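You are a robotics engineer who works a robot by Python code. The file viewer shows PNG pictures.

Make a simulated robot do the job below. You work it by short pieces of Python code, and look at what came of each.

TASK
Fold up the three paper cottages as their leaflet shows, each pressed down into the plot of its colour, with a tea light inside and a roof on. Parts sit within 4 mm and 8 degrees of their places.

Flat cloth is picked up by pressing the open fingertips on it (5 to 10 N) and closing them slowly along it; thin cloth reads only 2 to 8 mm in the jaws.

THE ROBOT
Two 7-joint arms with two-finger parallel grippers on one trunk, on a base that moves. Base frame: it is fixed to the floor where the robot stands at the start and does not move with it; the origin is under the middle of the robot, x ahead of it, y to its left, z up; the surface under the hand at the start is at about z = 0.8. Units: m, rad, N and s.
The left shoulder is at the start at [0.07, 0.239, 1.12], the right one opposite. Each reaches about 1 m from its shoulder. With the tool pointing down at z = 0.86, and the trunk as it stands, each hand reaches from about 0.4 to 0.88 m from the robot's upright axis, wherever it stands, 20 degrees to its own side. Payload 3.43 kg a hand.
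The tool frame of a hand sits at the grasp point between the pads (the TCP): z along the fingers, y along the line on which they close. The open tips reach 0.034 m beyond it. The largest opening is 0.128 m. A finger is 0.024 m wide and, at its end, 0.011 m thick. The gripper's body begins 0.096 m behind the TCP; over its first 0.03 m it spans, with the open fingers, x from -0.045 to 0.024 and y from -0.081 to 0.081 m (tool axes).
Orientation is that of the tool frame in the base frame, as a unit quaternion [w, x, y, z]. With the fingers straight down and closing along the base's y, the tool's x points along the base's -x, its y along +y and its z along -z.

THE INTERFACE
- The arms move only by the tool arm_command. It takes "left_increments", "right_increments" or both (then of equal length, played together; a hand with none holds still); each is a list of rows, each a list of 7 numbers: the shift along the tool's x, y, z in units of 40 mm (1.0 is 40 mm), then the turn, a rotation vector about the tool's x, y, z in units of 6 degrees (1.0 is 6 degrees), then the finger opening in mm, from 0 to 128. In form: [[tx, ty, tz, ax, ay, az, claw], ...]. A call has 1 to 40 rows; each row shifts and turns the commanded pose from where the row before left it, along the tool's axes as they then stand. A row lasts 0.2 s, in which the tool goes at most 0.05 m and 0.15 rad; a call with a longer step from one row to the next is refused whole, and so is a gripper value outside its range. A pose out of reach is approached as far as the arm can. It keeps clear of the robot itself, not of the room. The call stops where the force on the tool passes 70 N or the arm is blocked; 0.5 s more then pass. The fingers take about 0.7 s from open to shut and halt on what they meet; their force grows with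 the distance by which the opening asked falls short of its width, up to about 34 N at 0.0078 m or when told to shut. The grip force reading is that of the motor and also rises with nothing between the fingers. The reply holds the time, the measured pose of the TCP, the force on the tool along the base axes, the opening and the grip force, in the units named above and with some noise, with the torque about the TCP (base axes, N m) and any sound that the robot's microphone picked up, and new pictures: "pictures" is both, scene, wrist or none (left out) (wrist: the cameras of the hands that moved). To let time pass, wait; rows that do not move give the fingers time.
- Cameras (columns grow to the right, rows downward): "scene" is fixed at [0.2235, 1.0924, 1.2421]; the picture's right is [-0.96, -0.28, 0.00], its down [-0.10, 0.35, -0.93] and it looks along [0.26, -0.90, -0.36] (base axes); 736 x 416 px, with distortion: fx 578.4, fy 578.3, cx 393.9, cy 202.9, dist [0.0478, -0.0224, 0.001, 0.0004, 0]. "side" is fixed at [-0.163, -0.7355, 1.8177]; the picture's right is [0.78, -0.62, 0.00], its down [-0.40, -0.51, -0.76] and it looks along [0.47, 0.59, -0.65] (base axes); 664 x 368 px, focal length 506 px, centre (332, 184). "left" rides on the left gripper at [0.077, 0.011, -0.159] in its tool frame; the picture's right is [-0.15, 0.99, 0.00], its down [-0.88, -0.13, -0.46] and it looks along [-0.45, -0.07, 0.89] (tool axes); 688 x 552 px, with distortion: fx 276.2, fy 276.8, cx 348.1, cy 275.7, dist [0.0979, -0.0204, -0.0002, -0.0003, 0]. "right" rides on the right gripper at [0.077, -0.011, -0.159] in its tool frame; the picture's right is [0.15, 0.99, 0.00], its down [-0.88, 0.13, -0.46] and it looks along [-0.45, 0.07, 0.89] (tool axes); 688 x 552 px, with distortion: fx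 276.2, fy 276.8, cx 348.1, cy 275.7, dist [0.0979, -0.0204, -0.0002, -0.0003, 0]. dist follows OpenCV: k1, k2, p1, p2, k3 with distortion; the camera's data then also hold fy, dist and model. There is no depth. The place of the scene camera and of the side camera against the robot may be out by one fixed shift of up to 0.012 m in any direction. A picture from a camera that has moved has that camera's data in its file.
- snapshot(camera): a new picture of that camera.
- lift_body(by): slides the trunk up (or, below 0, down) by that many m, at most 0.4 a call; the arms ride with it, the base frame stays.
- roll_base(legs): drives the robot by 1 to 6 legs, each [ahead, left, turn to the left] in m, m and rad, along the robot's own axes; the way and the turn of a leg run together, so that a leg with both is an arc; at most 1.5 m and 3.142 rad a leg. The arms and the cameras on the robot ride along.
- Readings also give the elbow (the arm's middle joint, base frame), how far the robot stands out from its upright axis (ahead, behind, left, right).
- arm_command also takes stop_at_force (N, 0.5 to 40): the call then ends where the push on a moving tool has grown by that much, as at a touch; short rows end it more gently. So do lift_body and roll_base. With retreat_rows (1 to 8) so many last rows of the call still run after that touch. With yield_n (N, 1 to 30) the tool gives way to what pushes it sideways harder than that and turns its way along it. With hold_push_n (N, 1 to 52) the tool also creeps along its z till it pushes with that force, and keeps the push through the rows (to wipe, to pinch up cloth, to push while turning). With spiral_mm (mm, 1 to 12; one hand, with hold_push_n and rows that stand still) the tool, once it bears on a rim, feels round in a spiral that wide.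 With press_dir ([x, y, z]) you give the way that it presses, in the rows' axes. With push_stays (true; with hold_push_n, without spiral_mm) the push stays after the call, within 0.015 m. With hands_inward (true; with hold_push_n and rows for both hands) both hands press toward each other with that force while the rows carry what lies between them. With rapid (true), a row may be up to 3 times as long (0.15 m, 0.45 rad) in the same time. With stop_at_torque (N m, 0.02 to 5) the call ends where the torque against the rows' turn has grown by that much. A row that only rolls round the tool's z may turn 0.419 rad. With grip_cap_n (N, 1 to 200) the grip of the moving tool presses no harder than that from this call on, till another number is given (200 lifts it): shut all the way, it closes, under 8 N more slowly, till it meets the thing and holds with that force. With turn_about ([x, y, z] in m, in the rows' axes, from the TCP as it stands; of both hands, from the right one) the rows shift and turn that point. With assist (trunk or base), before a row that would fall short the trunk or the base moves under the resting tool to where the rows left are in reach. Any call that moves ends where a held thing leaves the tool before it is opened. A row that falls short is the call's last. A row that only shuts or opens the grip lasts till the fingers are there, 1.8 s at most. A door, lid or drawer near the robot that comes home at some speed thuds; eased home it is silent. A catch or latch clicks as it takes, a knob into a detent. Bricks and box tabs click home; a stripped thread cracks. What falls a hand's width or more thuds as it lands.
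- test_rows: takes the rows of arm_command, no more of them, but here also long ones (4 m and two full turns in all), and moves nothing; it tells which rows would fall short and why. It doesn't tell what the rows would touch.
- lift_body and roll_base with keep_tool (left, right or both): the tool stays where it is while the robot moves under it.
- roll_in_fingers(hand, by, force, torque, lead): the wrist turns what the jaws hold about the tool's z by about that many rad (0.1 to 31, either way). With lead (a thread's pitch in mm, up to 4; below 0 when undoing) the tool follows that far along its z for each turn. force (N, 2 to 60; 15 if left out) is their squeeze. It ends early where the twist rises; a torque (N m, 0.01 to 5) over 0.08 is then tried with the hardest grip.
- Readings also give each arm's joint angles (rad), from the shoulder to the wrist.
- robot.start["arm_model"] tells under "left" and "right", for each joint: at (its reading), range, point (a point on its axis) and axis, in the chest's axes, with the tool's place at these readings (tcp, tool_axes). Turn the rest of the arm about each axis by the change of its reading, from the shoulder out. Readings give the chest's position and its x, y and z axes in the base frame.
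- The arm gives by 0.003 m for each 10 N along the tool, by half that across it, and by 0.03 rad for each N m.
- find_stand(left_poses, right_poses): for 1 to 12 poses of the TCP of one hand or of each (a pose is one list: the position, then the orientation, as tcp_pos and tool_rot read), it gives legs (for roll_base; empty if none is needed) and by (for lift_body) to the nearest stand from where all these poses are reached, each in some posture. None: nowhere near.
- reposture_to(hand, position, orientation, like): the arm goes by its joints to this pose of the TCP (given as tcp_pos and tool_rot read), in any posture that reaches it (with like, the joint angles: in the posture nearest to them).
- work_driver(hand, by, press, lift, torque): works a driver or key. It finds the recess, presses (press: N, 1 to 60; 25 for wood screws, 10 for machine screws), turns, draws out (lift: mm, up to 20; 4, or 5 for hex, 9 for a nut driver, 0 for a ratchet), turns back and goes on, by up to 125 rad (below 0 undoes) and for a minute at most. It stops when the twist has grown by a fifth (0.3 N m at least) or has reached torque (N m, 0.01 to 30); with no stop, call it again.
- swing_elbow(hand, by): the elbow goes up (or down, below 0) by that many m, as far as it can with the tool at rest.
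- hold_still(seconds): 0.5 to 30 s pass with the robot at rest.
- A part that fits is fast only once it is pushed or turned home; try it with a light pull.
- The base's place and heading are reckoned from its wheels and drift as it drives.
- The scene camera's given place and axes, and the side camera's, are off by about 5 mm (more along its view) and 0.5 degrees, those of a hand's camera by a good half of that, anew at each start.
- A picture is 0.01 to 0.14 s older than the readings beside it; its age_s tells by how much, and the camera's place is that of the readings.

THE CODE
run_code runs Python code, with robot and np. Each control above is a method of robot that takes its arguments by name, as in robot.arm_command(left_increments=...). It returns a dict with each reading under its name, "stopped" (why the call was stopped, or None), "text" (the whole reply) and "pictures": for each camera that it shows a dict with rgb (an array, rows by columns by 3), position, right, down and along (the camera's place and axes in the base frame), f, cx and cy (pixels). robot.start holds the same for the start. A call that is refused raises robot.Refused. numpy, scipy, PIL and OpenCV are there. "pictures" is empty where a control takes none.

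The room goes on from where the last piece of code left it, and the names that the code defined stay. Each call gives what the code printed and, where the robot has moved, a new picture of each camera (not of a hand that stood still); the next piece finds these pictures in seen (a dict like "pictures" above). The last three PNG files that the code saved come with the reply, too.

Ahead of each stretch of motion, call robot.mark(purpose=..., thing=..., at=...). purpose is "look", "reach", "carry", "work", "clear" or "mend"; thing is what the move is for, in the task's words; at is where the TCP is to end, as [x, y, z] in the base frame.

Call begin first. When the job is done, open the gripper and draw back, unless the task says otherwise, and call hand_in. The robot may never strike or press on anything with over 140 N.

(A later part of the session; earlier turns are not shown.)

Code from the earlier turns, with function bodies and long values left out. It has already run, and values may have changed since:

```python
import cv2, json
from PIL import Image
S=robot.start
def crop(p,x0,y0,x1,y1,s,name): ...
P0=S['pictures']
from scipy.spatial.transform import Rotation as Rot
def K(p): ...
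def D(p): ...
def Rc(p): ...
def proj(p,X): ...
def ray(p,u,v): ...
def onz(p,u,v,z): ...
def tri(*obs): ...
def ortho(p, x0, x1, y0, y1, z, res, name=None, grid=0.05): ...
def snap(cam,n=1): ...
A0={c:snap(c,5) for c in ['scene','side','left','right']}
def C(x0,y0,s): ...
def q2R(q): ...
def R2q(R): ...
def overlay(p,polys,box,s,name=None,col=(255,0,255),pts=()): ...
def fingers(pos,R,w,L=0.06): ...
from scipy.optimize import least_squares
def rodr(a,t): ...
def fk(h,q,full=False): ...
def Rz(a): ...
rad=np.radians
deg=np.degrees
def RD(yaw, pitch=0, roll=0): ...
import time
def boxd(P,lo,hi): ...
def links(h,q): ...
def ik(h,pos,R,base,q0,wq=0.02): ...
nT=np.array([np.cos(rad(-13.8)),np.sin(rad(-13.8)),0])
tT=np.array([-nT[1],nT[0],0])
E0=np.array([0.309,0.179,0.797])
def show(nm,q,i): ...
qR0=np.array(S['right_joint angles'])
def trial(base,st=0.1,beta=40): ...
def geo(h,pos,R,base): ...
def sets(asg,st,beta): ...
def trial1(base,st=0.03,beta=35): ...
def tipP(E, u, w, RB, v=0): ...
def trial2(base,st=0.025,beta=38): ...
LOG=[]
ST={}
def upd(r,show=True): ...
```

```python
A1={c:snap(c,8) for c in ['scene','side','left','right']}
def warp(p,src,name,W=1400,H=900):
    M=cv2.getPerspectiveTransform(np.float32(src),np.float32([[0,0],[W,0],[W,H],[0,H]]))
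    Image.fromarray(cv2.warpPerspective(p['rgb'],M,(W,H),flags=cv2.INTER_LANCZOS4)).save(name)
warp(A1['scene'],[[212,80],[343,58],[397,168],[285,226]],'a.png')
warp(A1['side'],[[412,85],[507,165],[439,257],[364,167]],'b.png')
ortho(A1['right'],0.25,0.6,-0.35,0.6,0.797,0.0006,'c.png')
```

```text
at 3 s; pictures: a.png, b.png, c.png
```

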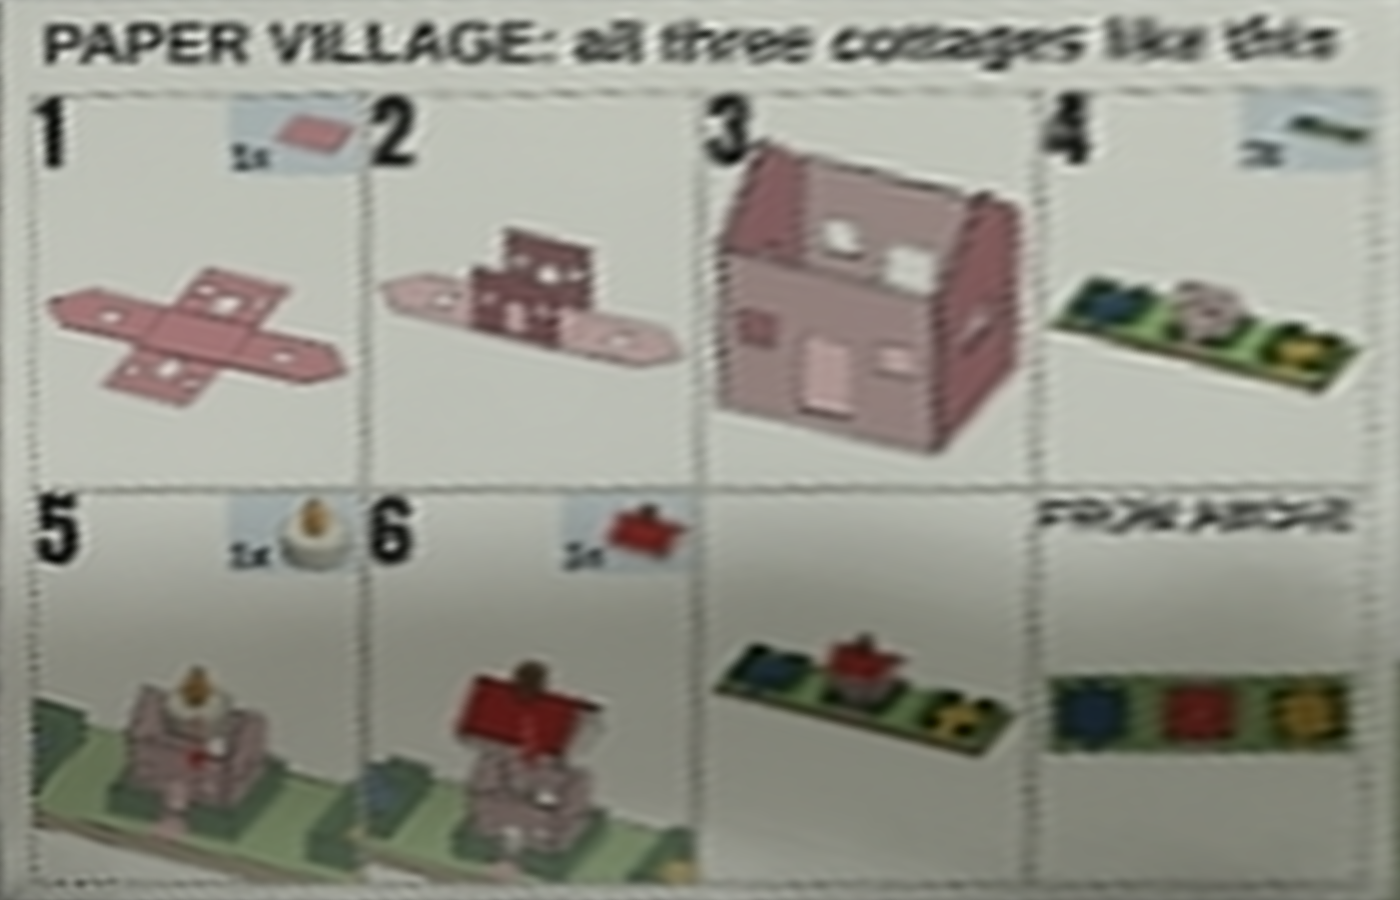

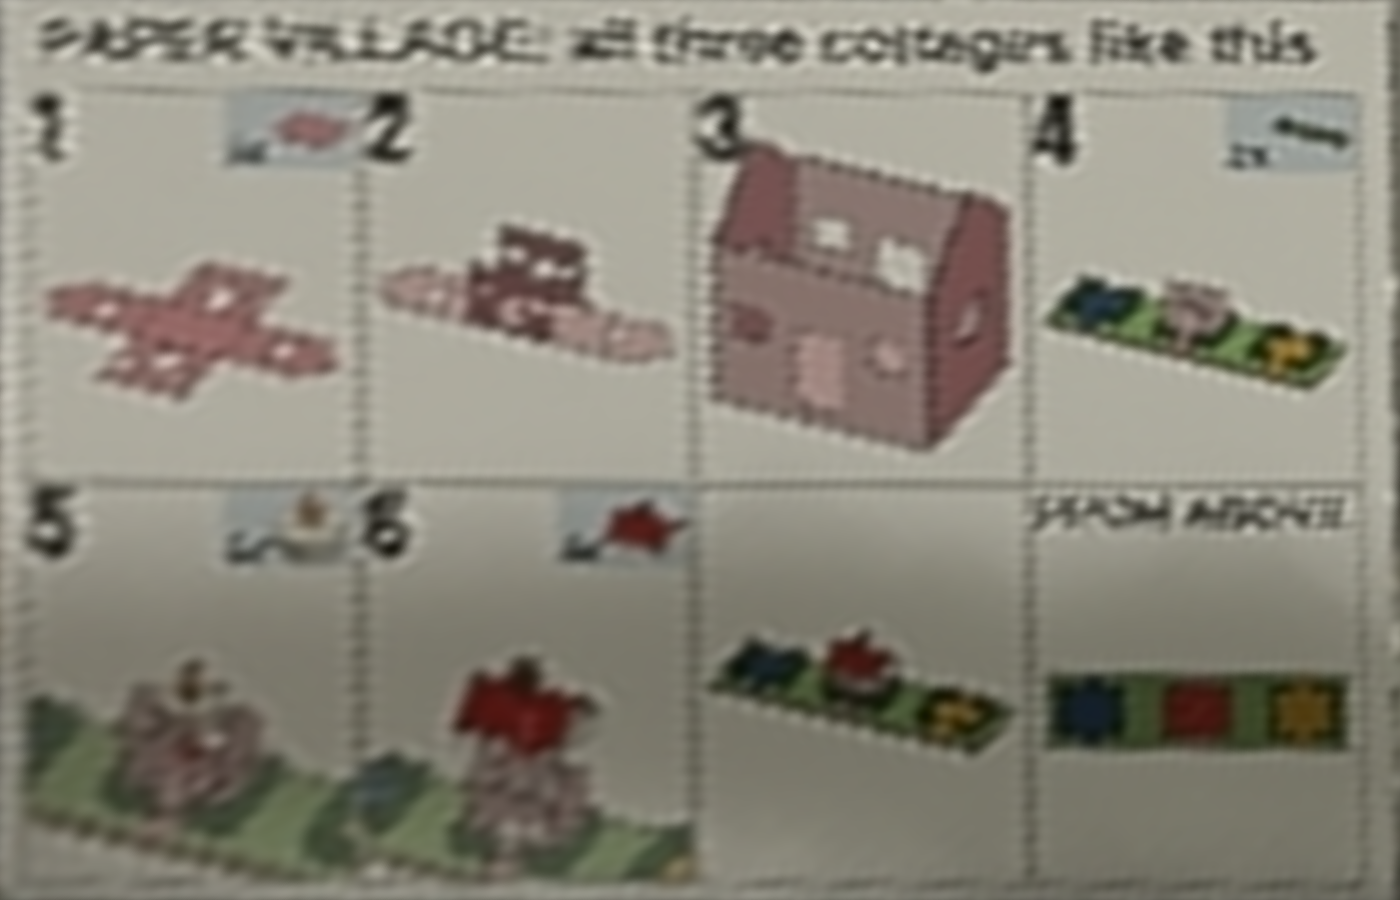

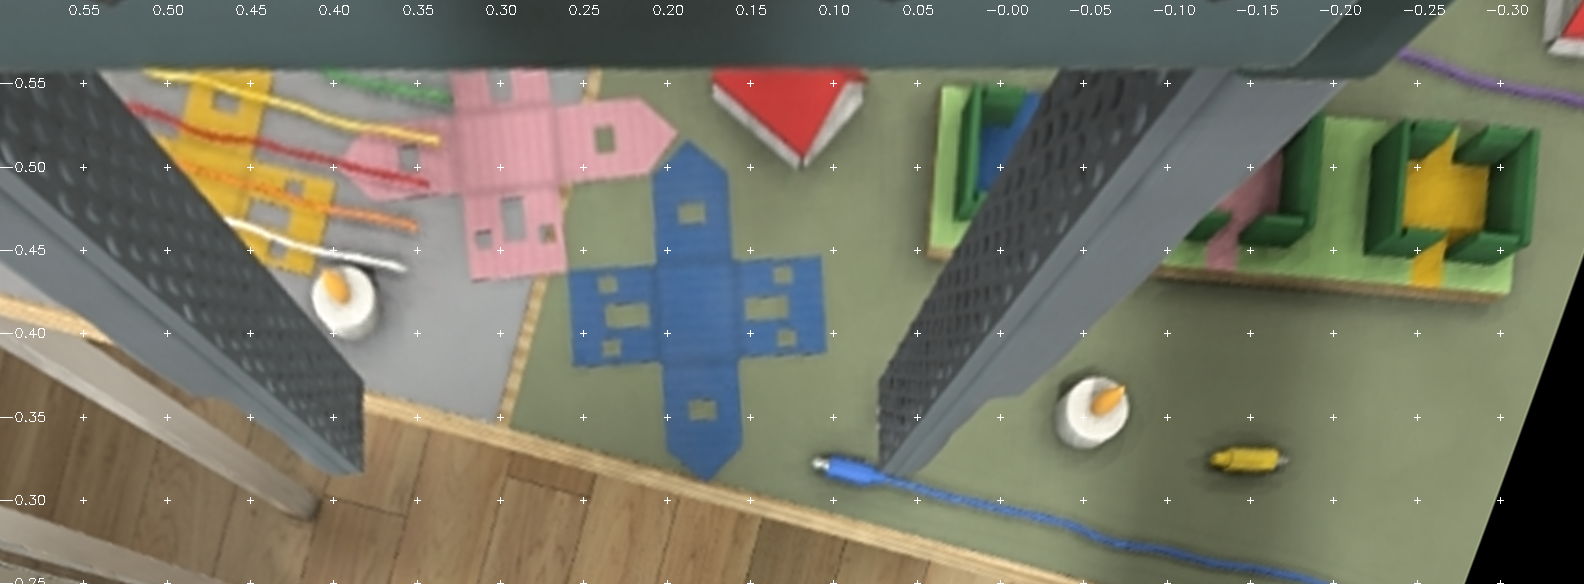

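```python
from scipy.ndimage import map_coordinates
def adj(p,c):
    # c: rotvec (cam axes), shift (cam axes)
    R=Rc(p); q=dict(p); q['position']=np.array(p['position'])+R.T@c[3:6]
    R2=(R.T@Rot.from_rotvec(c[:3]).as_matrix()).T
    q['right'],q['down'],q['along']=R2; return q
def se2(p,d,o=np.array([0.4,0.1,0])):
    R=Rz(d[2]); q=dict(p); q['position']=R@(np.array(p['position'])-o)+o+[d[0],d[1],0]
    for k in('right','down','along'): q[k]=R@np.array(p[k])
    return q
def netpoly(dm):
    gt,ge,gw,lh,lw=dm
    qd=[(gt,0),(ge,gw),(lw,gw),(lw,lh)]
    h=qd+[(-x,y) for x,y in qd[::-1]]
    P=h+[(x,-y) for x,y in h[::-1][1:]]
    return np.array(P)
def place(P,pose,z):
    P=np.c_[P[:,:2],np.zeros(len(P))] if P.shape[1]==2 else P
    return P@Rz(pose[2]).T+[pose[0],pose[1],z]
def samp(P,ns):
    X=[];T=[]
    for i in range(len(P)-1):
        for t in np.linspace(0.15,0.85,ns[i]): X.append(P[i]+(P[i+1]-P[i])*t);T.append(P[i+1]-P[i])
    X=np.array(X);T=np.array(T);return X,T/np.linalg.norm(T,axis=1)[:,None]
def iscol(c,name):
    hsv=cv2.cvtColor(np.clip(c,0,255).astype(np.uint8).reshape(-1,1,3),cv2.COLOR_RGB2HSV).reshape(-1,3).astype(float).reshape(*c.shape)
    H,Sa,V=hsv[...,0]*2,hsv[...,1]/255,hsv[...,2]
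    if name=='blue': return (H>195)&(H<235)&(Sa>.35)
    if name=='pink': return ((H>325)|(H<8))&(Sa>.15)&(Sa<.55)
    if name=='yellow': return (H>36)&(H<56)&(Sa>.6)
    if name=='lawn': return (H>75)&(H<125)&(Sa>.3)&(V>80)
    if name=='red': return ((H>345)|(H<12))&(Sa>.55)
    return np.ones(H.shape,bool)
def edges(p,X,T,col,r=4,out=None,w=2.0):
    # polygon runs counter-clockwise seen from outside: inside is on the left
    uv=proj(p,X);t=proj(p,X+T*.001)-uv;t/=np.linalg.norm(t,axis=1)[:,None]+1e-9;n=np.c_[-t[:,1],t[:,0]]
    s=np.arange(-r-w,r+w+.01,.25);im=p['rgb'].astype(float);k=int(w*4);res=[]
    H,W=im.shape[:2]
    for i in range(len(X)):
        if not(8<uv[i,0]<W-8 and 8<uv[i,1]<H-8): continue
        pr=0
        for a in(-.7,0,.7):
            q=uv[i]+np.outer(s,n[i])+a*t[i]; pr=pr+np.stack([map_coordinates(im[...,c],[q[:,1],q[:,0]],order=1,mode='nearest') for c in range(3)],1)/3
        g=np.linalg.norm(pr[k+3:len(s)-k+3]-pr[k-3:len(s)-k-3],axis=1)
        ci,co=pr[:-2*k],pr[2*k:]
        ok=iscol(ci,col)&(iscol(co,out) if out else (~iscol(co,col) if col else True))
        g=g*ok
        if g.max()<14: continue
        j=g.argmax();d=ci[j]-co[j];f=np.clip((pr[j:j+2*k+1]-co[j])@d/(d@d),0,1)
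        res.append((i,uv[i]+n[i]*(s[j]+np.trapezoid(f,dx=.25)),n[i]))
    if not res: return np.zeros(0,int),np.zeros((0,2)),np.zeros((0,2))
    return tuple(np.array(a) for a in zip(*res))
NS=[3,5,5,6,5,5,3,3,5,5,6,5,5,3]
def boardsegs(b):
    L,W,pw,pit=b; segs=[]  # local x along the strip (blue at +x), y across (near side +y)
    segs.append(('lawn',None,[(L,-W),(L,W)],8));segs.append(('lawn',None,[(-L,W),(-L,-W)],8))
    segs.append(('lawn',None,[(L*1.3,W),(-L*1.3,W)],40));segs.append(('lawn',None,[(-L*1.3,-W),(L*1.3,-W)],40))
    for c,x in(('blue',pit),('pink',0),('yellow',-pit)):
        segs.append((c,'lawn',[(x+pw,W-.014),(x+pw,W)],3));segs.append((c,'lawn',[(x-pw,W),(x-pw,W-.014)],3))
    return segs
PAR=dict(cR=np.zeros(6),cL=np.zeros(6),cS=np.zeros(6),cD=np.zeros(6),d0=np.zeros(3),zt=np.array([.797]),hb=np.array([.012]),
 dm=np.array([.102,.083,.023,.076,.029]),bd=np.array([.170,.047,.009,.12]),blue=np.array([.413,.184,rad(3)]),pink=np.array([.509,.297,rad(96)]),yellow=np.array([.478,.48,rad(-13.5)]),board=np.array([.477,-.124,rad(85.4)]))
PRI=dict(cR=np.r_[[.005]*3,[.003]*3],cL=np.r_[[.005]*3,[.003]*3],cS=np.r_[[.009]*3,[.009]*3],cD=np.r_[[.009]*3,[.009]*3],d0=np.array([.005,.005,.006]))
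VIEWS=[('cR',A0['right'],'d0',['blue','pink','yellow','board']),('cL',A0['left'],'d0',['blue','pink','yellow','board']),('cR',A1['right'],None,['blue','pink','yellow','board']),('cL',A1['left'],None,['blue','yellow','board']),('cS',A1['scene'],None,['blue','pink','yellow','board']),('cD',A1['side'],None,['blue','board']),('cD',A0['side'],None,['blue','pink','yellow'])]
def cam(v,P):
    p=adj(v[1],P[v[0]]); return se2(p,P[v[2]]) if v[2] else p
def model(o,P):
    if o.startswith('board'):
        return [(c,oc,*samp(place(np.array(sg),P[o],P['zt'][0]+P['hb'][0]),[n])) for c,oc,sg,n in boardsegs(P['bd'])]
    return [(o.rstrip('0123456789'),None,*samp(place(netpoly(P['dm']),P[o],P['zt'][0]+.0005),NS))]
def pack(P,keys): return np.concatenate([P[k] for k in keys])
def unpack(x,P,keys):
    Q=dict(P);i=0
    for k in keys: Q[k]=x[i:i+len(P[k])];i+=len(P[k])
    return Q
EXTRA=[]
def bundle(views,keys,rs=(7,4,2),verbose=True):
    global PAR
    for r in rs:
        obs=[]
        for v in views:
            p=cam(v,PAR)
            for o in v[3]:
                for j,(c,oc,X,T) in enumerate(model(o,PAR)):
                    e=edges(p,X,T,c,r,oc)
                    if len(e[0]): obs.append((v,o,j,e))
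        def res(x,split=False):
            P=unpack(x,PAR,keys);M={};Cm={};out=[]
            for v,o,j,(idx,uv,n) in obs:
                if o not in M:M[o]=model(o,P)
                if id(v) not in Cm:Cm[id(v)]=cam(v,P)
                out.append(((proj(Cm[id(v)],M[o][j][2][idx])-uv)*n).sum(1)/.5)
            if split: return out
            out=[np.sign(a)*np.sqrt(np.log1p(a*a)) for a in out]
            for k in keys:
                if k in PRI: out.append(P[k]/PRI[k])
            for f in EXTRA: out.append(np.atleast_1d(f(P)))
            return np.concatenate(out)
        sol=least_squares(res,pack(PAR,keys),x_scale=.001,max_nfev=25); rr=res(sol.x,True); PAR=unpack(sol.x,PAR,keys)
    if verbose:
        for v in views:
            a=np.concatenate([np.zeros(0)]+[q for q,ob in zip(rr,obs) if ob[0] is v])*.5; print(v[0],len(a),'med px %.2f'%np.median(np.abs(a)))
        sd=np.sqrt(np.diag(np.linalg.pinv(sol.jac.T@sol.jac)));SD=unpack(sd,PAR,keys)
        for k in keys: print(k,PAR[k],'+-',SD[k])
t=time.time();bundle(VIEWS,list(PAR.keys()),(8,5,3,2));print(time.time()-t)
```

```text
cR 270 med px 0.16
cL 211 med px 0.19
cR 189 med px 0.17
cL 119 med px 0.39
cS 219 med px 0.20
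cD 97 med px 0.15
cD 164 med px 0.14
cR [-0.0008  0.0022 -0.0023  0.0001 -0.0025 -0.0029] +- [0.0015 0.0014 0.0024 0.0023 0.0022 0.0021]
cL [ 0.0016 -0.0047  0.0002  0.001   0.0024  0.0011] +- [0.0015 0.0017 0.0025 0.0024 0.0022 0.0021]
cS [ 0.0093 -0.0083 -0.0048 -0.0004  0.0084  0.0073] +- [0.0013 0.0027 0.0018 0.0032 0.0028 0.0036]
cD [-0.0045  0.0004  0.0021  0.0039 -0.0014  0.0021] +- [0.0021 0.0029 0.0027 0.0051 0.004  0.0063]
d0 [ 0.0011 -0.0016  0.0011] +- [0.0011 0.0012 0.0007]
zt [0.8002] +- [0.0031]
hb [0.012] +- [0.0003]
dm [0.103  0.0817 0.023  0.0759 0.0288] +- [0.0006 0.0005 0.0001 0.0004 0.0002]
bd [0.17   0.0474 0.009  0.1196] +- [0.0008 0.0002 0.0002 0.0006]
blue [0.4097 0.1828 0.0585] +- [0.0026 0.0024 0.003 ]
pink [0.5061 0.2969 1.6702] +- [0.0028 0.0023 0.0032]
yellow [ 0.4774  0.4797 -0.2545] +- [0.0027 0.0022 0.0031]
board [ 0.4746 -0.1247  1.4922] +- [0.003  0.0034 0.0029]
64.28302478790283
at 3 s; pictures: none, as the robot has not moved
```

```python
from scipy.spatial.transform import Slerp
ps=[robot.snapshot(camera='right') for i in range(4)]
print(ps[0].keys());print([p['pictures']['right']['position'] for p in ps])
for h in('left','right'):
    pos=np.array(ST[h+'_tcp_pos']);R=q2R(ST[h+'_tool_rot']);print(h,(A1[h]['position']-pos)@R)
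def basenow():
    b=ST['robot x, y, heading'];return (b[0],b[1],b[2],ST['chest position'][2]-1.118)
def world(h,q):
    p,R,pts,ax=fk(h,q,True);Cx=np.array(ST['chest axes']).T;o=np.array(ST['chest position']);return Cx@p+o,Cx@R,Cx@pts[3]+o
ZT=0.800
qg,i=ik('left',[.40,.22,.93],RD(-87),basenow(),np.array([1.3,.4,-1.3,1.7,1.35,-1.75,-.3]));show('goal',qg,i)
q0=np.array(ST['left_joint angles'])
for s in np.linspace(0,1,9):
    p,R,e=world('left',q0+(qg-q0)*s);print(np.round(p,2),np.round(R[:,2],2),np.round(e,2))
def rows_from(poses,p,R):
    rows=[]
    for q,Q,w in poses:
        rows.append([*map(float,R.T@(q-p)/.04),*map(float,Rot.from_matrix(R.T@Q).as_rotvec()/rad(6)),float(np.clip(w,0,128))]);p,R=q,Q
    return rows
def meas(h): return np.array(ST[h+'_tcp_pos'],float),q2R(ST[h+'_tool_rot'])
def slerp(A,B,s): return A@Rot.from_rotvec(Rot.from_matrix(A.T@B).as_rotvec()*s).as_matrix()
def ease(s): return 0.35*s+0.65*(3*s*s-2*s**3)
def curve(p,R,w,ctrl,R1,w1,n=None,v=.03,om=.1,rs=(0,1),ws=(0,.7)):
    # Bezier from p through control points; turn and opening change on the way
    Pn=np.array([p]+[np.array(c,float) for c in ctrl]);m=len(Pn)-1
    from math import comb
    ts=np.linspace(0,1,200);B=sum(np.outer(comb(m,k)*ts**k*(1-ts)**(m-k),Pn[k]) for k in range(m+1))
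    L=np.r_[0,np.cumsum(np.linalg.norm(np.diff(B,axis=0),axis=1))]+ts*1e-9
    ang=np.linalg.norm(Rot.from_matrix(R.T@R1).as_rotvec())
    if n is None: n=int(max(2,np.ceil(L[-1]/v),np.ceil(ang/om/(rs[1]-rs[0]))))
    out=[]
    for k in range(1,n+1):
        s=ease(k/n);q=np.array([np.interp(s*L[-1],L,B[:,j]) for j in range(3)])
        out.append((q,slerp(R,R1,np.clip((s-rs[0])/(rs[1]-rs[0]),0,1)),w+(w1-w)*np.clip((s-ws[0])/(ws[1]-ws[0]),0,1)))
    return out
p,R=meas('left')
rowsL=rows_from(curve(p,R,128,[[.40,.22,.93]],RD(-87),10),p,R)
print(len(rowsL),robot.test_rows(left_increments=rowsL)['text'])
```

```text
dict_keys(['stopped', 'text', 'taken', 'pictures'])
[array([0.1583, 0.1993, 1.2617]), array([0.1583, 0.1993, 1.2617]), array([0.1583, 0.1993, 1.2617]), array([0.1583, 0.1993, 1.2617])]
left [ 0.0767  0.0104 -0.1589]
right [ 0.0771 -0.0089 -0.1573]
goal       [ 1.52  0.27 -1.37  1.59  1.52 -1.76 -0.21] err 0.000 ang 0.00 jm 0.25 cl 0.203 [0.28 0.53 1.11]
[0.22 0.7  1.14] [ 0. -0. -1.] [-0.09  0.81  1.34]
[0.21 0.75 1.08] [ 0.04 -0.16 -0.99] [-0.12  0.85  1.25]
[0.22 0.76 1.  ] [ 0.04 -0.31 -0.95] [-0.12  0.87  1.16]
[0.26 0.72 0.93] [ 0.01 -0.43 -0.9 ] [-0.07  0.87  1.07]
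[0.3  0.64 0.88] [-0.06 -0.5  -0.86] [0.   0.84 1.01]
[0.35 0.53 0.87] [-0.14 -0.49 -0.86] [0.09 0.78 0.98]
[0.38 0.42 0.87] [-0.18 -0.39 -0.9 ] [0.17 0.71 0.99]
[0.4  0.31 0.9 ] [-0.15 -0.22 -0.96] [0.24 0.63 1.04]
[0.4  0.22 0.93] [-0. -0. -1.] [0.28 0.53 1.1 ]
19 left hand would fall short: row 13, 14, 15, 16, 17, 18, 19 (row 13: joint 1, 2 at its end (1 is at the shoulder); short by 0.005 m and 0.017 rad; another posture of the arm reaches the last pose; with assist the robot looks for a place from which the rows are in reach)
at 3 s; pictures: scene, side
```

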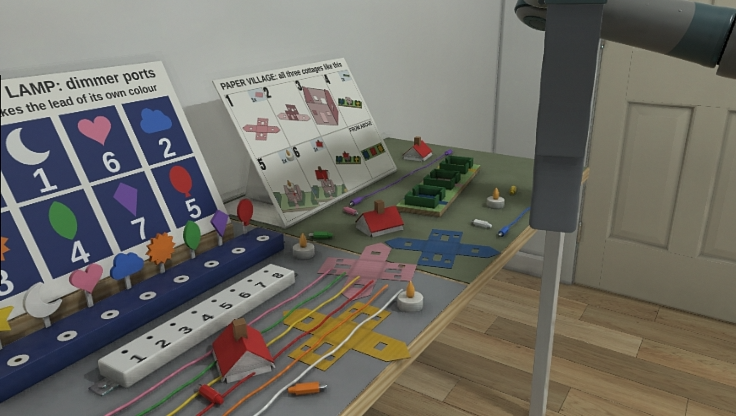

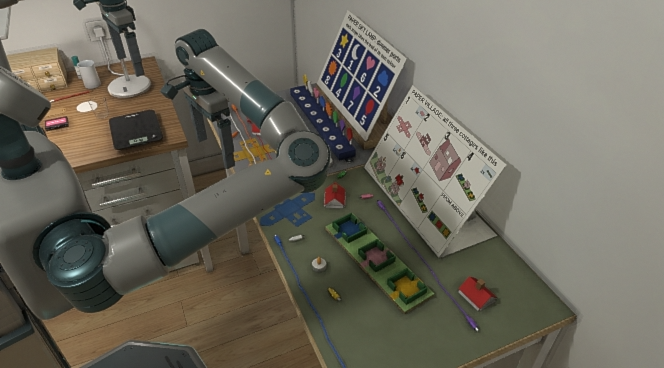

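```python
MNT={'left':[],'right':[]}
def addm(h,pic,r):
    pos=np.array(r[h+'_tcp_pos']);R=q2R(r[h+'_tool_rot']);MNT[h].append((Rc(pic)@(pos-pic['position']),Rc(pic)@R))
for h in MNT: addm(h,P0[h],S);addm(h,A1[h],LOG[-1])
def mount(h):
    t=np.mean([m[0] for m in MNT[h]],0);u,s,vt=np.linalg.svd(np.mean([m[1] for m in MNT[h]],0));return t,u@vt
def tcp_of(h,pic):
    t,M=mount(h);return pic['position']+Rc(pic).T@t,Rc(pic).T@M
PIC={'left':A1['left'],'right':A1['right']}
def pose(h): return tcp_of(h,PIC[h])
def wid(h): return ST[h+'_width']*1000
def after(r,hs=('left','right'),show=True):
    upd(r,False)
    for h in hs:
        PIC[h]=snap(h); addm(h,PIC[h],r)
    if show:
        print('t',r['t'],'stopped:',r['stopped'])
        for h in hs:
            p,R=pose(h);print(h,p,'z-axis',R[:,2],'yaw %.1f'%deg(np.arctan2(-R[0,1],R[1,1])),'w %.1f'%wid(h),'gf',r[h+'_finger_force'],'F',r[h+'_ft_force'],'T',r[h+'_torque'],'q',r[h+'_joint angles'])
        known=('t:','left_','right_','trunk','robot x','stands','chest')
        for l in r['text'].split('\n'):
            if not l.startswith(known): print('  >',l)
    return r
def mk(L=None,R=None):
    kw={};n=max(len(L or []),len(R or []))
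    for h,P in(('left',L),('right',R)):
        if P:
            P=P+[P[-1]]*(n-len(P));kw[h+'_increments']=rows_from(P,*pose(h))
    return kw
def test(L=None,R=None): t=robot.test_rows(**mk(L,R))['text'];print('test:',t);return t
def go(L=None,R=None,**k):
    kw=mk(L,R);r=robot.arm_command(**kw,**k);return after(r,[h for h in('left','right') if h+'_increments' in kw])
def cv(h,ctrl,R1=None,w1=None,w0=None,**k):
    p,R=pose(h);w=wid(h) if w0 is None else w0
    return curve(p,R,w,ctrl,R if R1 is None else R1,w if w1 is None else w1,**k)
def more(P,ctrl,R1=None,w1=None,**k):
    p,R,w=P[-1];return P+curve(p,R,w,ctrl,R if R1 is None else R1,w if w1 is None else w1,**k)
# table edge from the calibrated right picture
pr=adj(A1['right'],PAR['cR']);pl=adj(A1['left'],PAR['cL'])
ortho(pr,0.24,0.40,0.05,0.45,ZT,0.00028,'a.png',0.02)
E0=np.array([0.309,0.179,ZT]);E=E0+tT*.025;RB=RD(-13.8,52)
PR=cv('right',[tipP(E,-.07,-.01,RB)],RB,92,v=.025)
print(len(PR));test(R=PR)
test(R=more(more(more(PR,[tipP(E,-.005,-.02,RB)]),[tipP(E,-.005,.035,RB)]),[tipP(E,-.055,-.04,RB)]))
```

```text
13
test: every row is in reach
test: every row is in reach
at 3 s; pictures: scene, side, a.png
```

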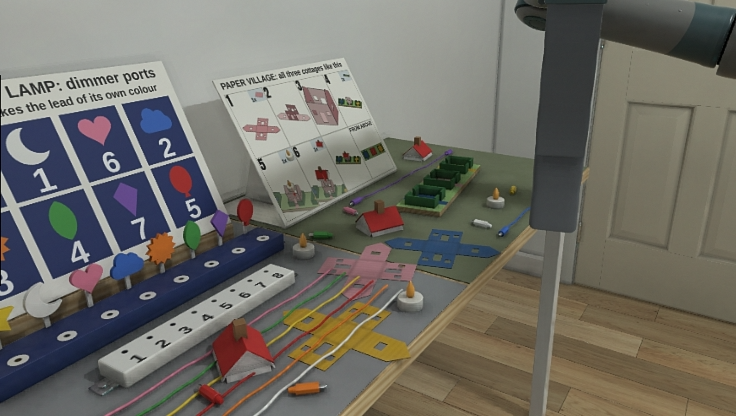

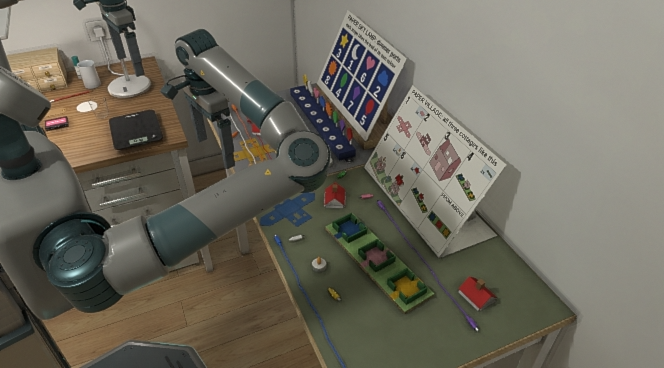

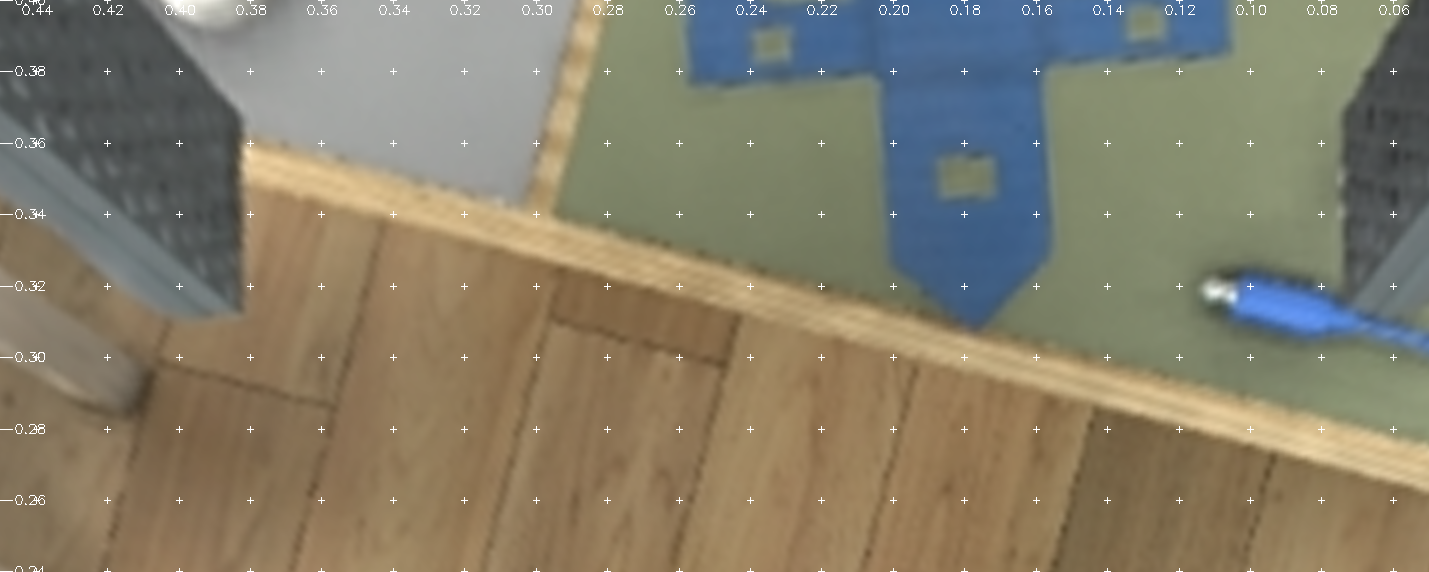

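```python
AT=-14.1
nT=np.array([np.cos(rad(AT)),np.sin(rad(AT)),0]);tT=np.array([-nT[1],nT[0],0])
E0=np.array([0.3055,0.179,ZT]);E=E0+tT*.028;RB=RD(AT,52)
tg=tipP(E,-.06,-.018,RB)
robot.mark(purpose='reach',thing='blue cottage long walls',at=tg.tolist())
go(R=cv('right',[tg],RB,92,v=.025))
tg=np.array([.40,.24,1.0])
qg,i=ik('left',tg,RD(-87),basenow(),qg);show('goal',qg,i)
robot.mark(purpose='reach',thing='blue cottage net',at=tg.tolist())
after(robot.reposture_to(hand='left',position=tg.tolist(),orientation=[float(a) for a in R2q(RD(-87))],like=qg.tolist()),['left'])
```

```text
t 6.6 stopped: None
right [0.2192 0.2277 0.7946] z-axis [ 0.7635 -0.192  -0.6166] yaw -14.0 w 92.1 gf 0.1 F [1.2, -0.1, 1.1] T [-0.02, 0.0, 0.02] q [1.635, -0.274, -2.231, 2.26, -2.21, 1.906, -0.236]
  > right joints allow a turn about the tool's z of: [3.316, -2.793]
goal       [ 1.67  0.31 -1.41  1.59  1.67 -1.76 -0.23] err 0.000 ang 0.00 jm 0.25 cl 0.206 [0.28 0.55 1.17]
t 12.9 stopped: None
left [0.4003 0.2394 1.    ] z-axis [-0.0036  0.0005 -1.    ] yaw -86.9 w 128.1 gf 0.0 F [1.0, 0.3, -0.3] T [-0.01, 0.02, 0.02] q [1.676, 0.311, -1.4, 1.597, 1.676, -1.77, -0.215]
at 13 s; pictures: scene, right, left, side
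```

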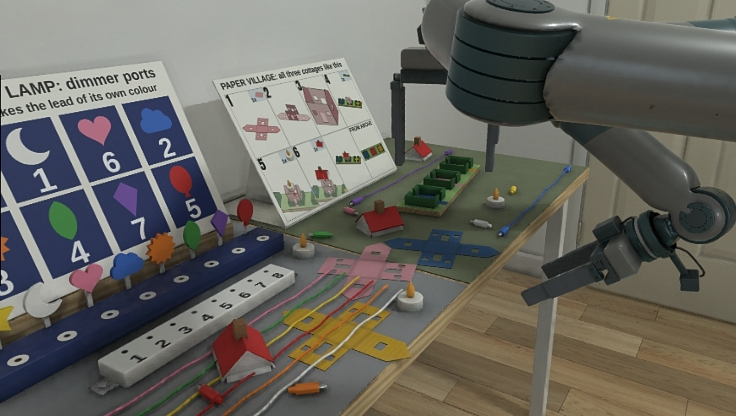

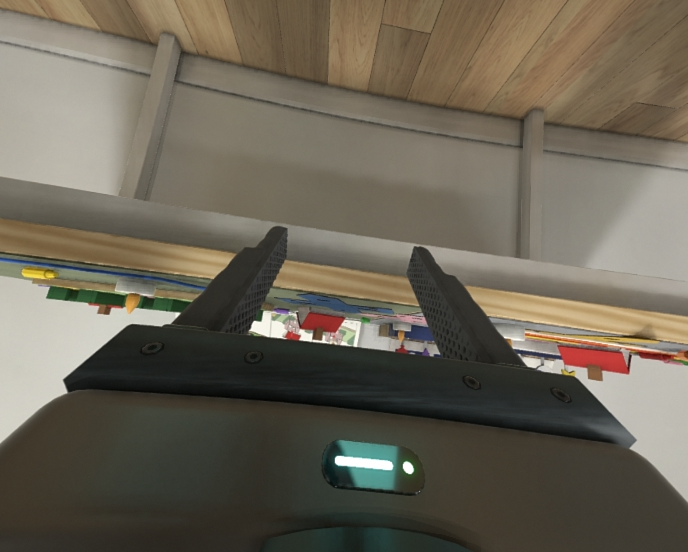

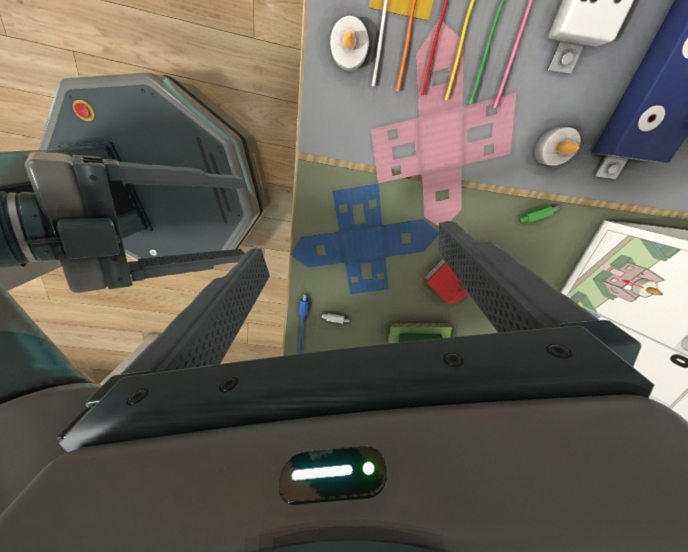

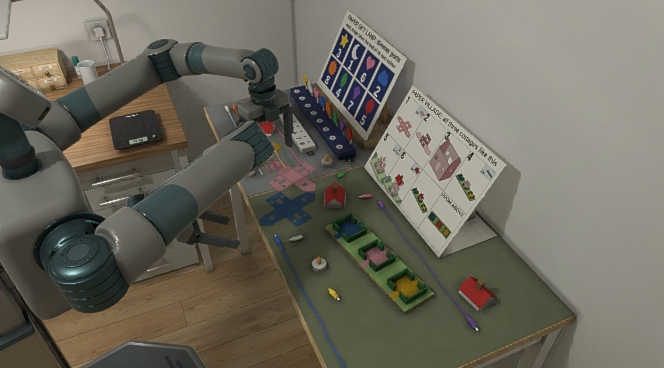

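```python
A2=dict(left=snap('left',4),right=snap('right',4))
VIEWS.append(('cL',A2['left'],None,['blue','pink']))
t=time.time();bundle(VIEWS,list(PAR.keys()),(4,2));print(time.time()-t)
def C_(h,pic=None): return adj(PIC[h] if pic is None else pic,PAR[{'left':'cL','right':'cR','scene':'cS','side':'cD'}[h]])
edge=[[E0-tT*.3,E0+tT*.4]]
netl=lambda o:[place(netpoly(PAR['dm']),PAR[o],PAR['zt'][0])]
overlay(C_('right',A2['right']),edge+netl('blue')+fingers(*pose('right'),.092,.04),(160,200,520,370),4,'a.png')
overlay(C_('left',A2['left']),edge+netl('blue')+netl('pink')+fingers(*pose('left'),.128,.04)+fingers(*pose('right'),.092,.04),(150,60,550,360),4,'b.png')
```

```text
cR 271 med px 0.15
cL 210 med px 0.17
cR 186 med px 0.19
cL 118 med px 0.38
cS 218 med px 0.19
cD 97 med px 0.15
cD 163 med px 0.14
cL 125 med px 0.10
cR [-0.001   0.0021 -0.0024 -0.0027 -0.0025 -0.0028] +- [0.0015 0.0014 0.0024 0.0008 0.0013 0.0018]
cL [-0.0008 -0.003  -0.0001 -0.0023  0.0019  0.0009] +- [0.0013 0.0015 0.0024 0.0014 0.0014 0.0019]
cS [ 0.0091 -0.0081 -0.0044 -0.0007  0.0073  0.0092] +- [0.0013 0.0027 0.0018 0.0023 0.0025 0.0026]
cD [-0.0051  0.0014  0.0024  0.0049 -0.0009 -0.0005] +- [0.0021 0.0029 0.0027 0.0045 0.0035 0.0048]
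d0 [ 0.0013 -0.0017  0.0003] +- [0.0009 0.0009 0.0007]
zt [0.7997] +- [0.0026]
hb [0.0121] +- [0.0003]
dm [0.1032 0.0818 0.023  0.0759 0.0288] +- [0.0004 0.0004 0.0001 0.0003 0.0001]
bd [0.1702 0.0474 0.009  0.1198] +- [0.0006 0.0002 0.0002 0.0005]
blue [0.4105 0.18   0.0575] +- [0.0013 0.0012 0.0029]
pink [0.5072 0.2939 1.6689] +- [0.0015 0.0012 0.0029]
yellow [ 0.4785  0.4768 -0.2551] +- [0.0014 0.0011 0.0031]
board [ 0.4753 -0.1278  1.4914] +- [0.0019 0.0021 0.0028]
43.62735867500305
at 13 s; pictures: a.png, b.png
```

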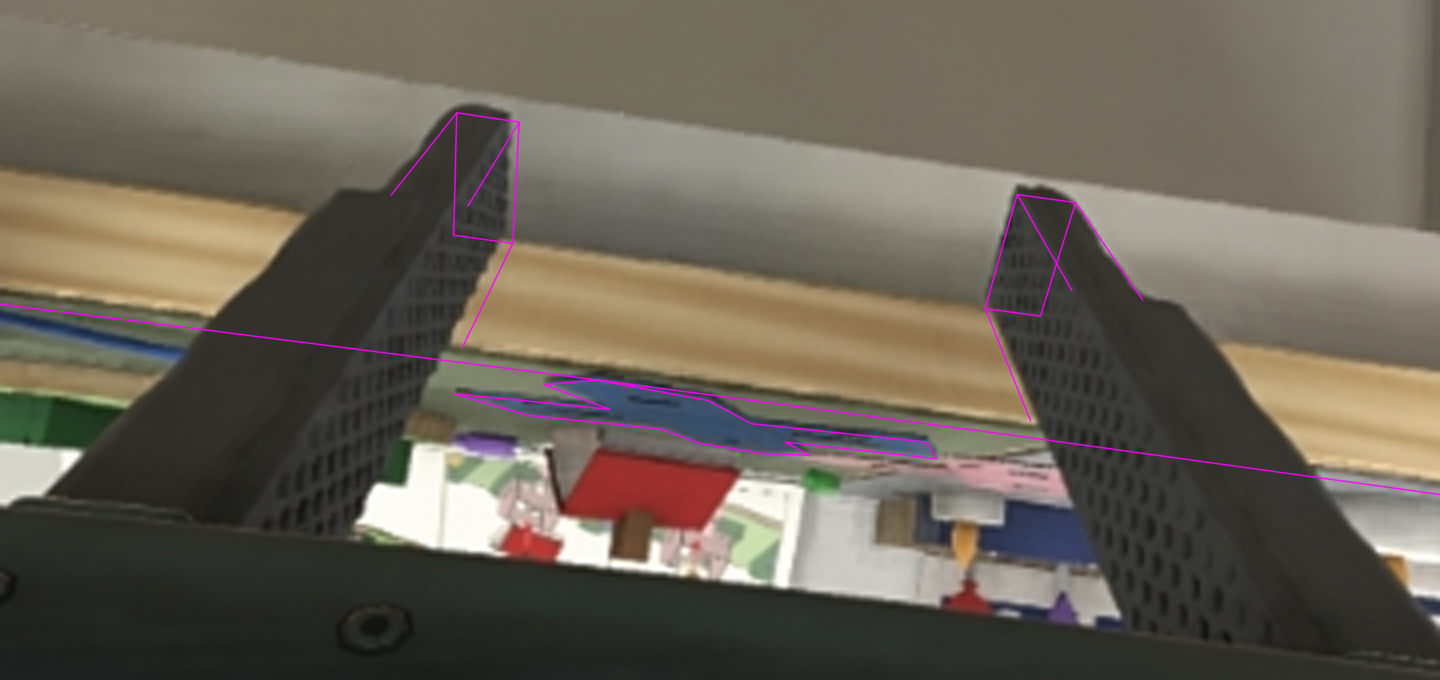

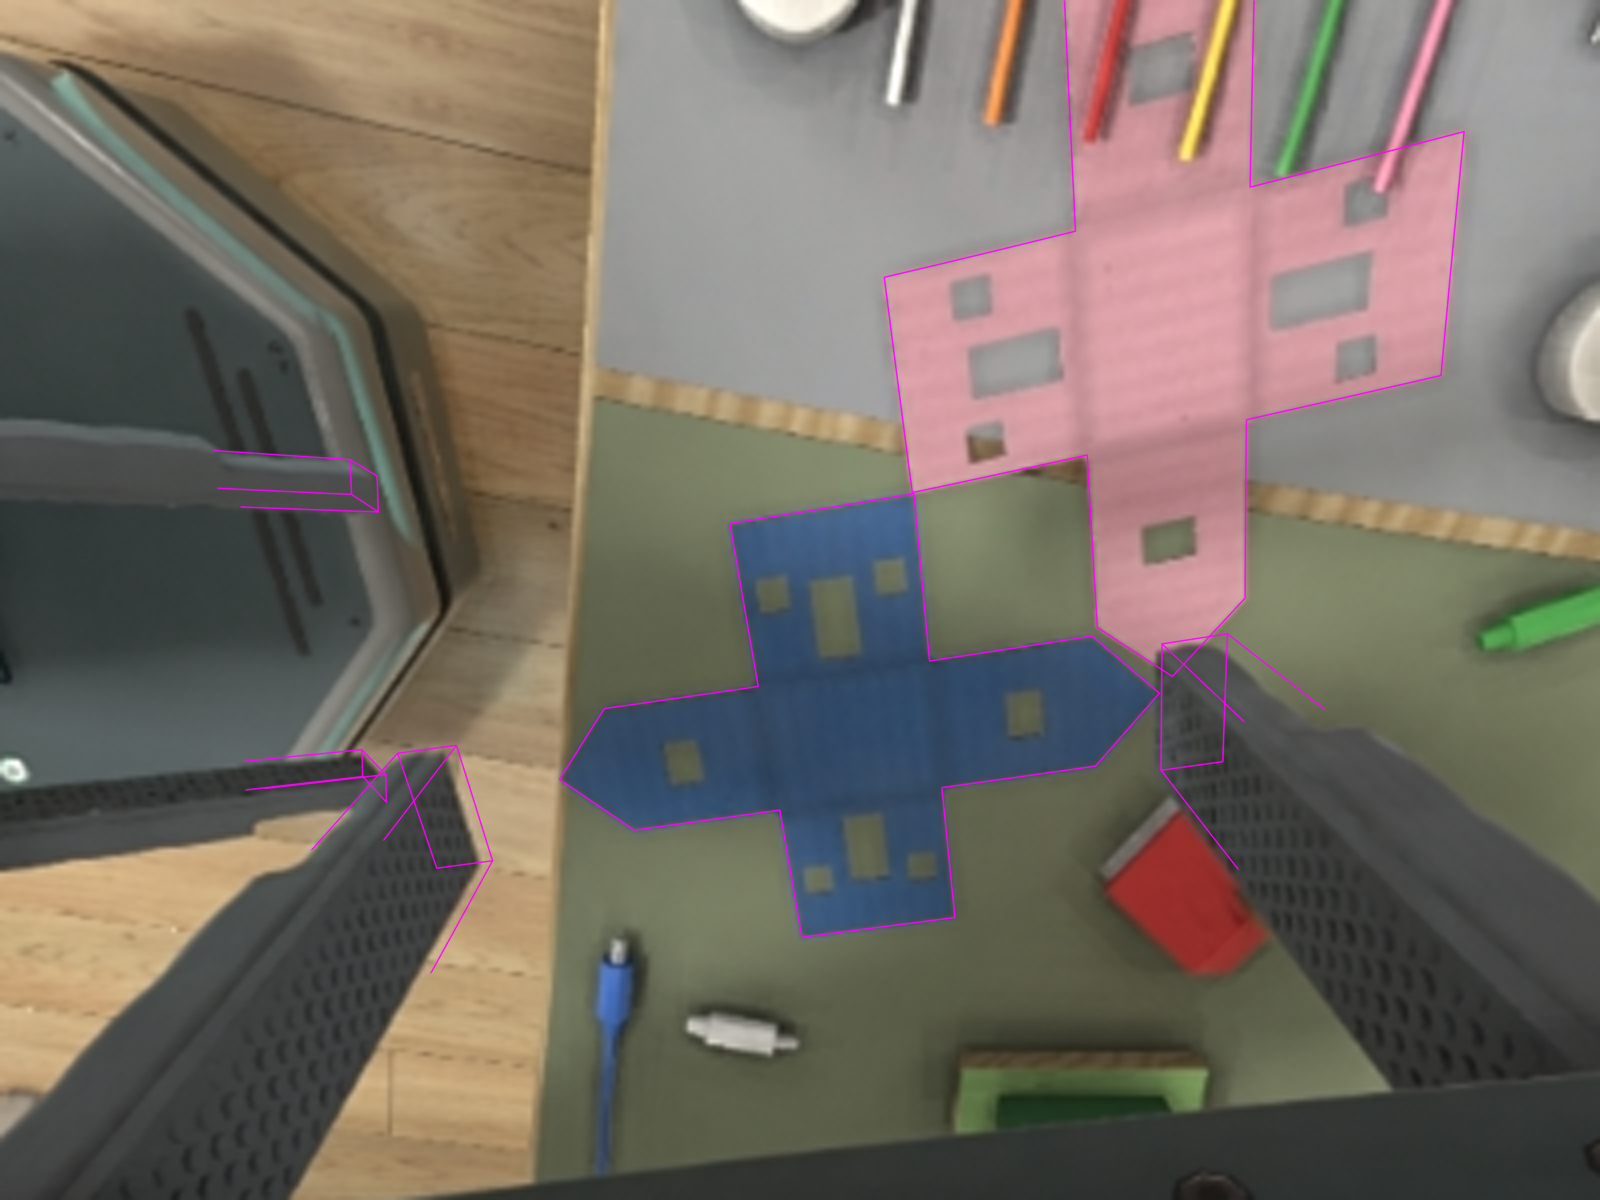

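```python
b=PAR['blue'];tg=np.array([b[0]+.0005,b[1]+.0005,ZT+.034+.012])
robot.mark(purpose='reach',thing='blue cottage floor',at=tg.tolist())
go(L=cv('left',[tg+[0,0,.07],tg],RD(deg(b[2])-90),14,v=.025))
A3=snap('left',4)
overlay(C_('left',A3),netl('blue')+netl('pink')+fingers(*pose('left'),wid('left')/1000,.04),(170,110,530,360),4,'a.png')
```

```text
t 14.8 stopped: None
left [0.411  0.1795 0.846 ] z-axis [ 0.0011 -0.0041 -1.    ] yaw -86.8 w 13.5 gf 0.1 F [-0.5, 0.2, -0.5] T [0.01, -0.02, -0.03] q [1.48, 0.192, -1.538, 1.501, 1.477, -1.578, -0.211]
  > left joints allow a turn about the tool's z of: [2.793, -3.142]
at 15 s; pictures: scene, left, side, a.png
```

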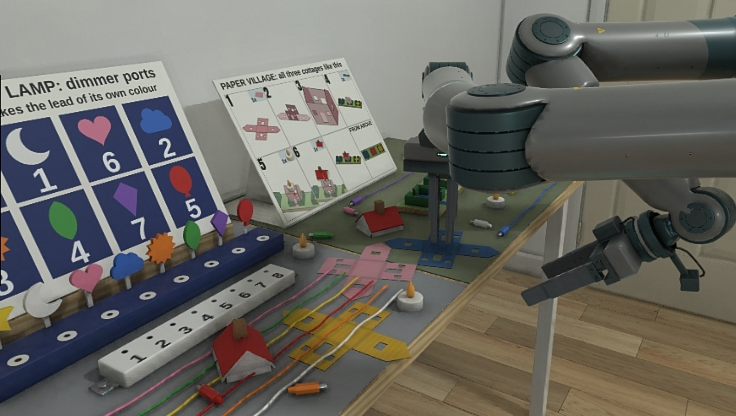

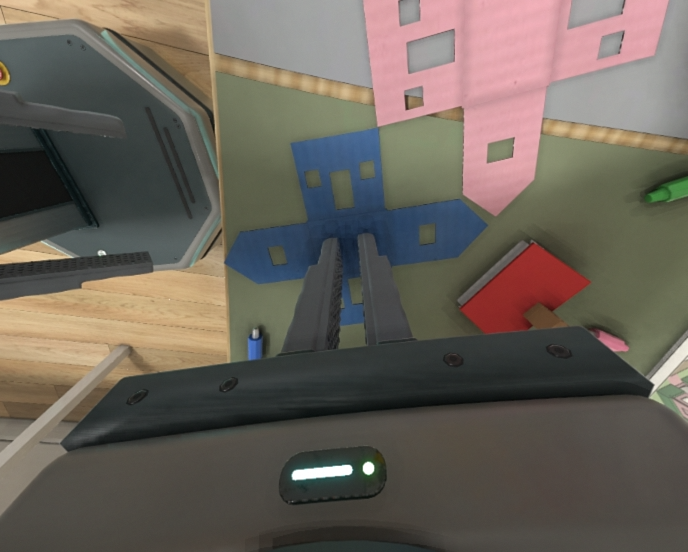

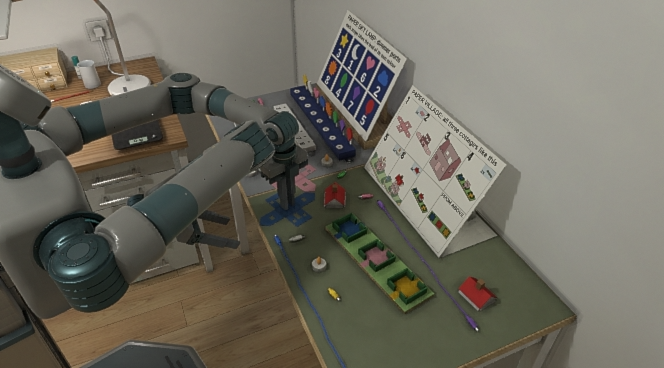

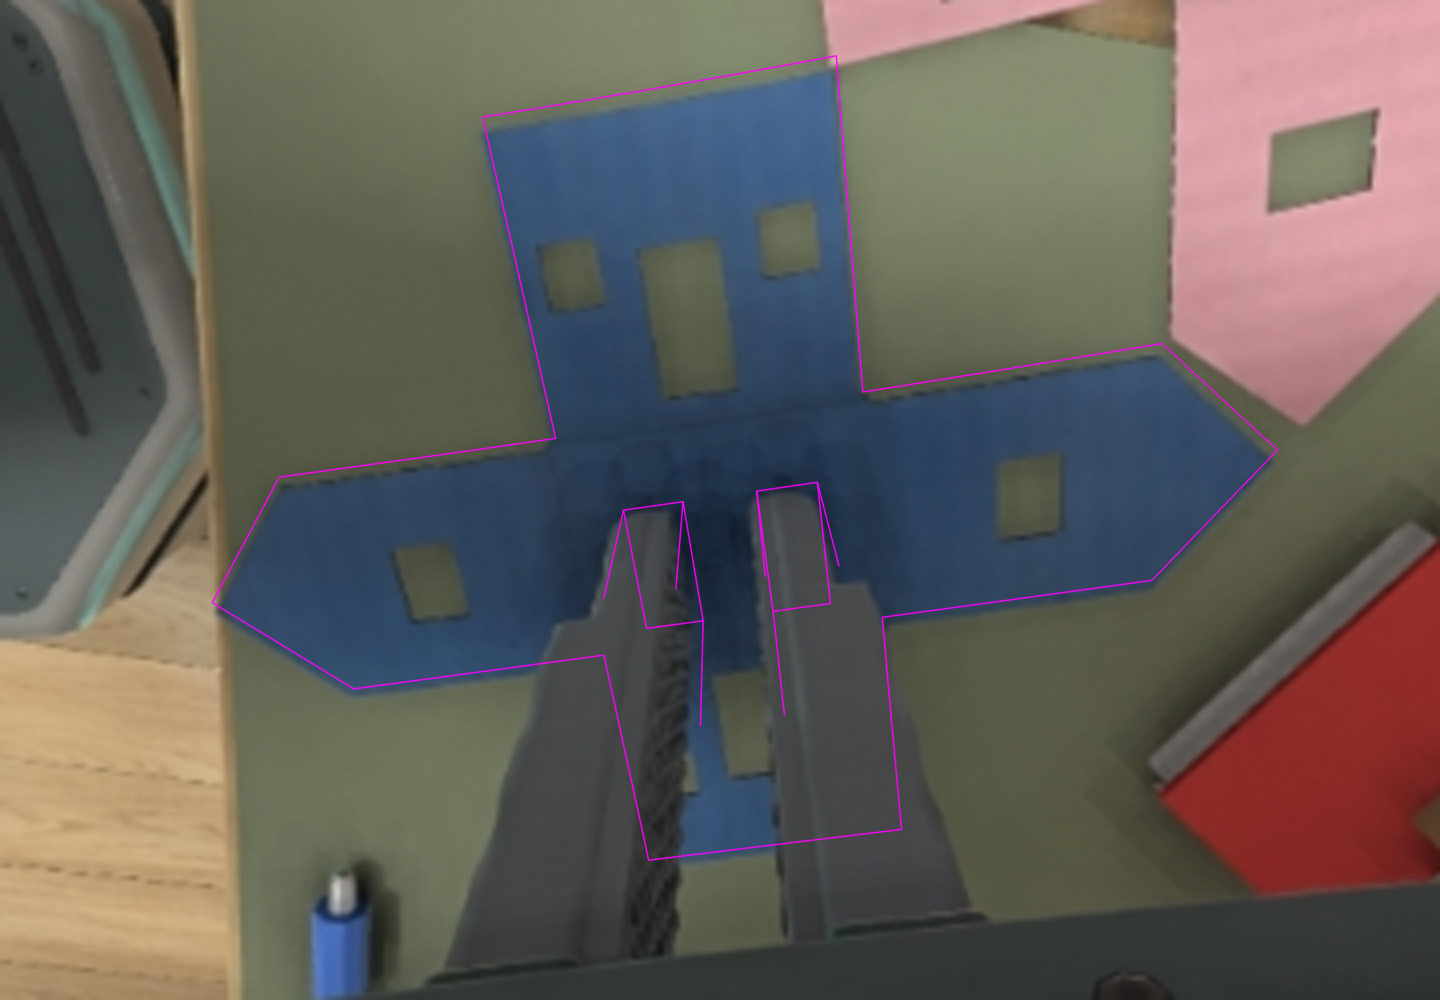

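```python
def tipuv(h,pic,c):
    p,R=tcp_of(h,pic);return proj(adj(pic,c),p+R@[0,0,.034])
TGT={'left':tipuv('left',A3,PAR['cL'])+[-1.8,1.4],'right':tipuv('right',A2['right'],PAR['cR'])+[-1.2,-1.8]}
EXTRA[:]=[lambda P:(tipuv('left',A3,P['cL'])-TGT['left'])/.4,lambda P:(tipuv('right',A2['right'],P['cR'])-TGT['right'])/.4]
VIEWS.append(('cL',A3,None,['blue','pink']))
bundle(VIEWS,list(PAR.keys()),(4,2))
print([f(PAR) for f in EXTRA])
```

```text
cR 270 med px 0.17
cL 211 med px 0.18
cR 188 med px 0.23
cL 118 med px 0.45
cS 220 med px 0.22
cD 97 med px 0.16
cD 163 med px 0.16
cL 125 med px 0.16
cL 84 med px 0.23
cR [ 0.002  -0.0019  0.     -0.0015 -0.0005 -0.0044] +- [0.0012 0.0008 0.0008 0.0003 0.0004 0.0007]
cL [-0.0085 -0.0037  0.0031 -0.0009 -0.0007  0.0005] +- [0.0005 0.0005 0.0009 0.0003 0.0003 0.0009]
cS [ 0.0095 -0.0069 -0.0033 -0.0026  0.0078  0.0085] +- [0.0013 0.0015 0.0015 0.0014 0.0015 0.0016]
cD [-0.0069  0.0033  0.0038  0.0046 -0.0028 -0.0095] +- [0.002  0.0024 0.002  0.0037 0.003  0.0027]
d0 [ 0.0018 -0.0039  0.002 ] +- [0.0003 0.0003 0.0006]
zt [0.7988] +- [0.0009]
hb [0.0125] +- [0.0003]
dm [0.1034 0.082  0.023  0.0761 0.0289] +- [0.0002 0.0002 0.0001 0.0001 0.0001]
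bd [0.1713 0.0477 0.0092 0.1208] +- [0.0003 0.0001 0.0002 0.0003]
blue [0.4115 0.1787 0.0542] +- [0.0003 0.0003 0.0013]
pink [0.5087 0.293  1.6681] +- [0.0003 0.0004 0.0012]
yellow [ 0.4802  0.4761 -0.2573] +- [0.0003 0.0004 0.0018]
board [ 0.476  -0.131   1.4898] +- [0.0005 0.0006 0.0013]
[array([ 0.0538, -0.2707]), array([1.375, 0.478])]
at 15 s; pictures: none, as the robot has not moved
```

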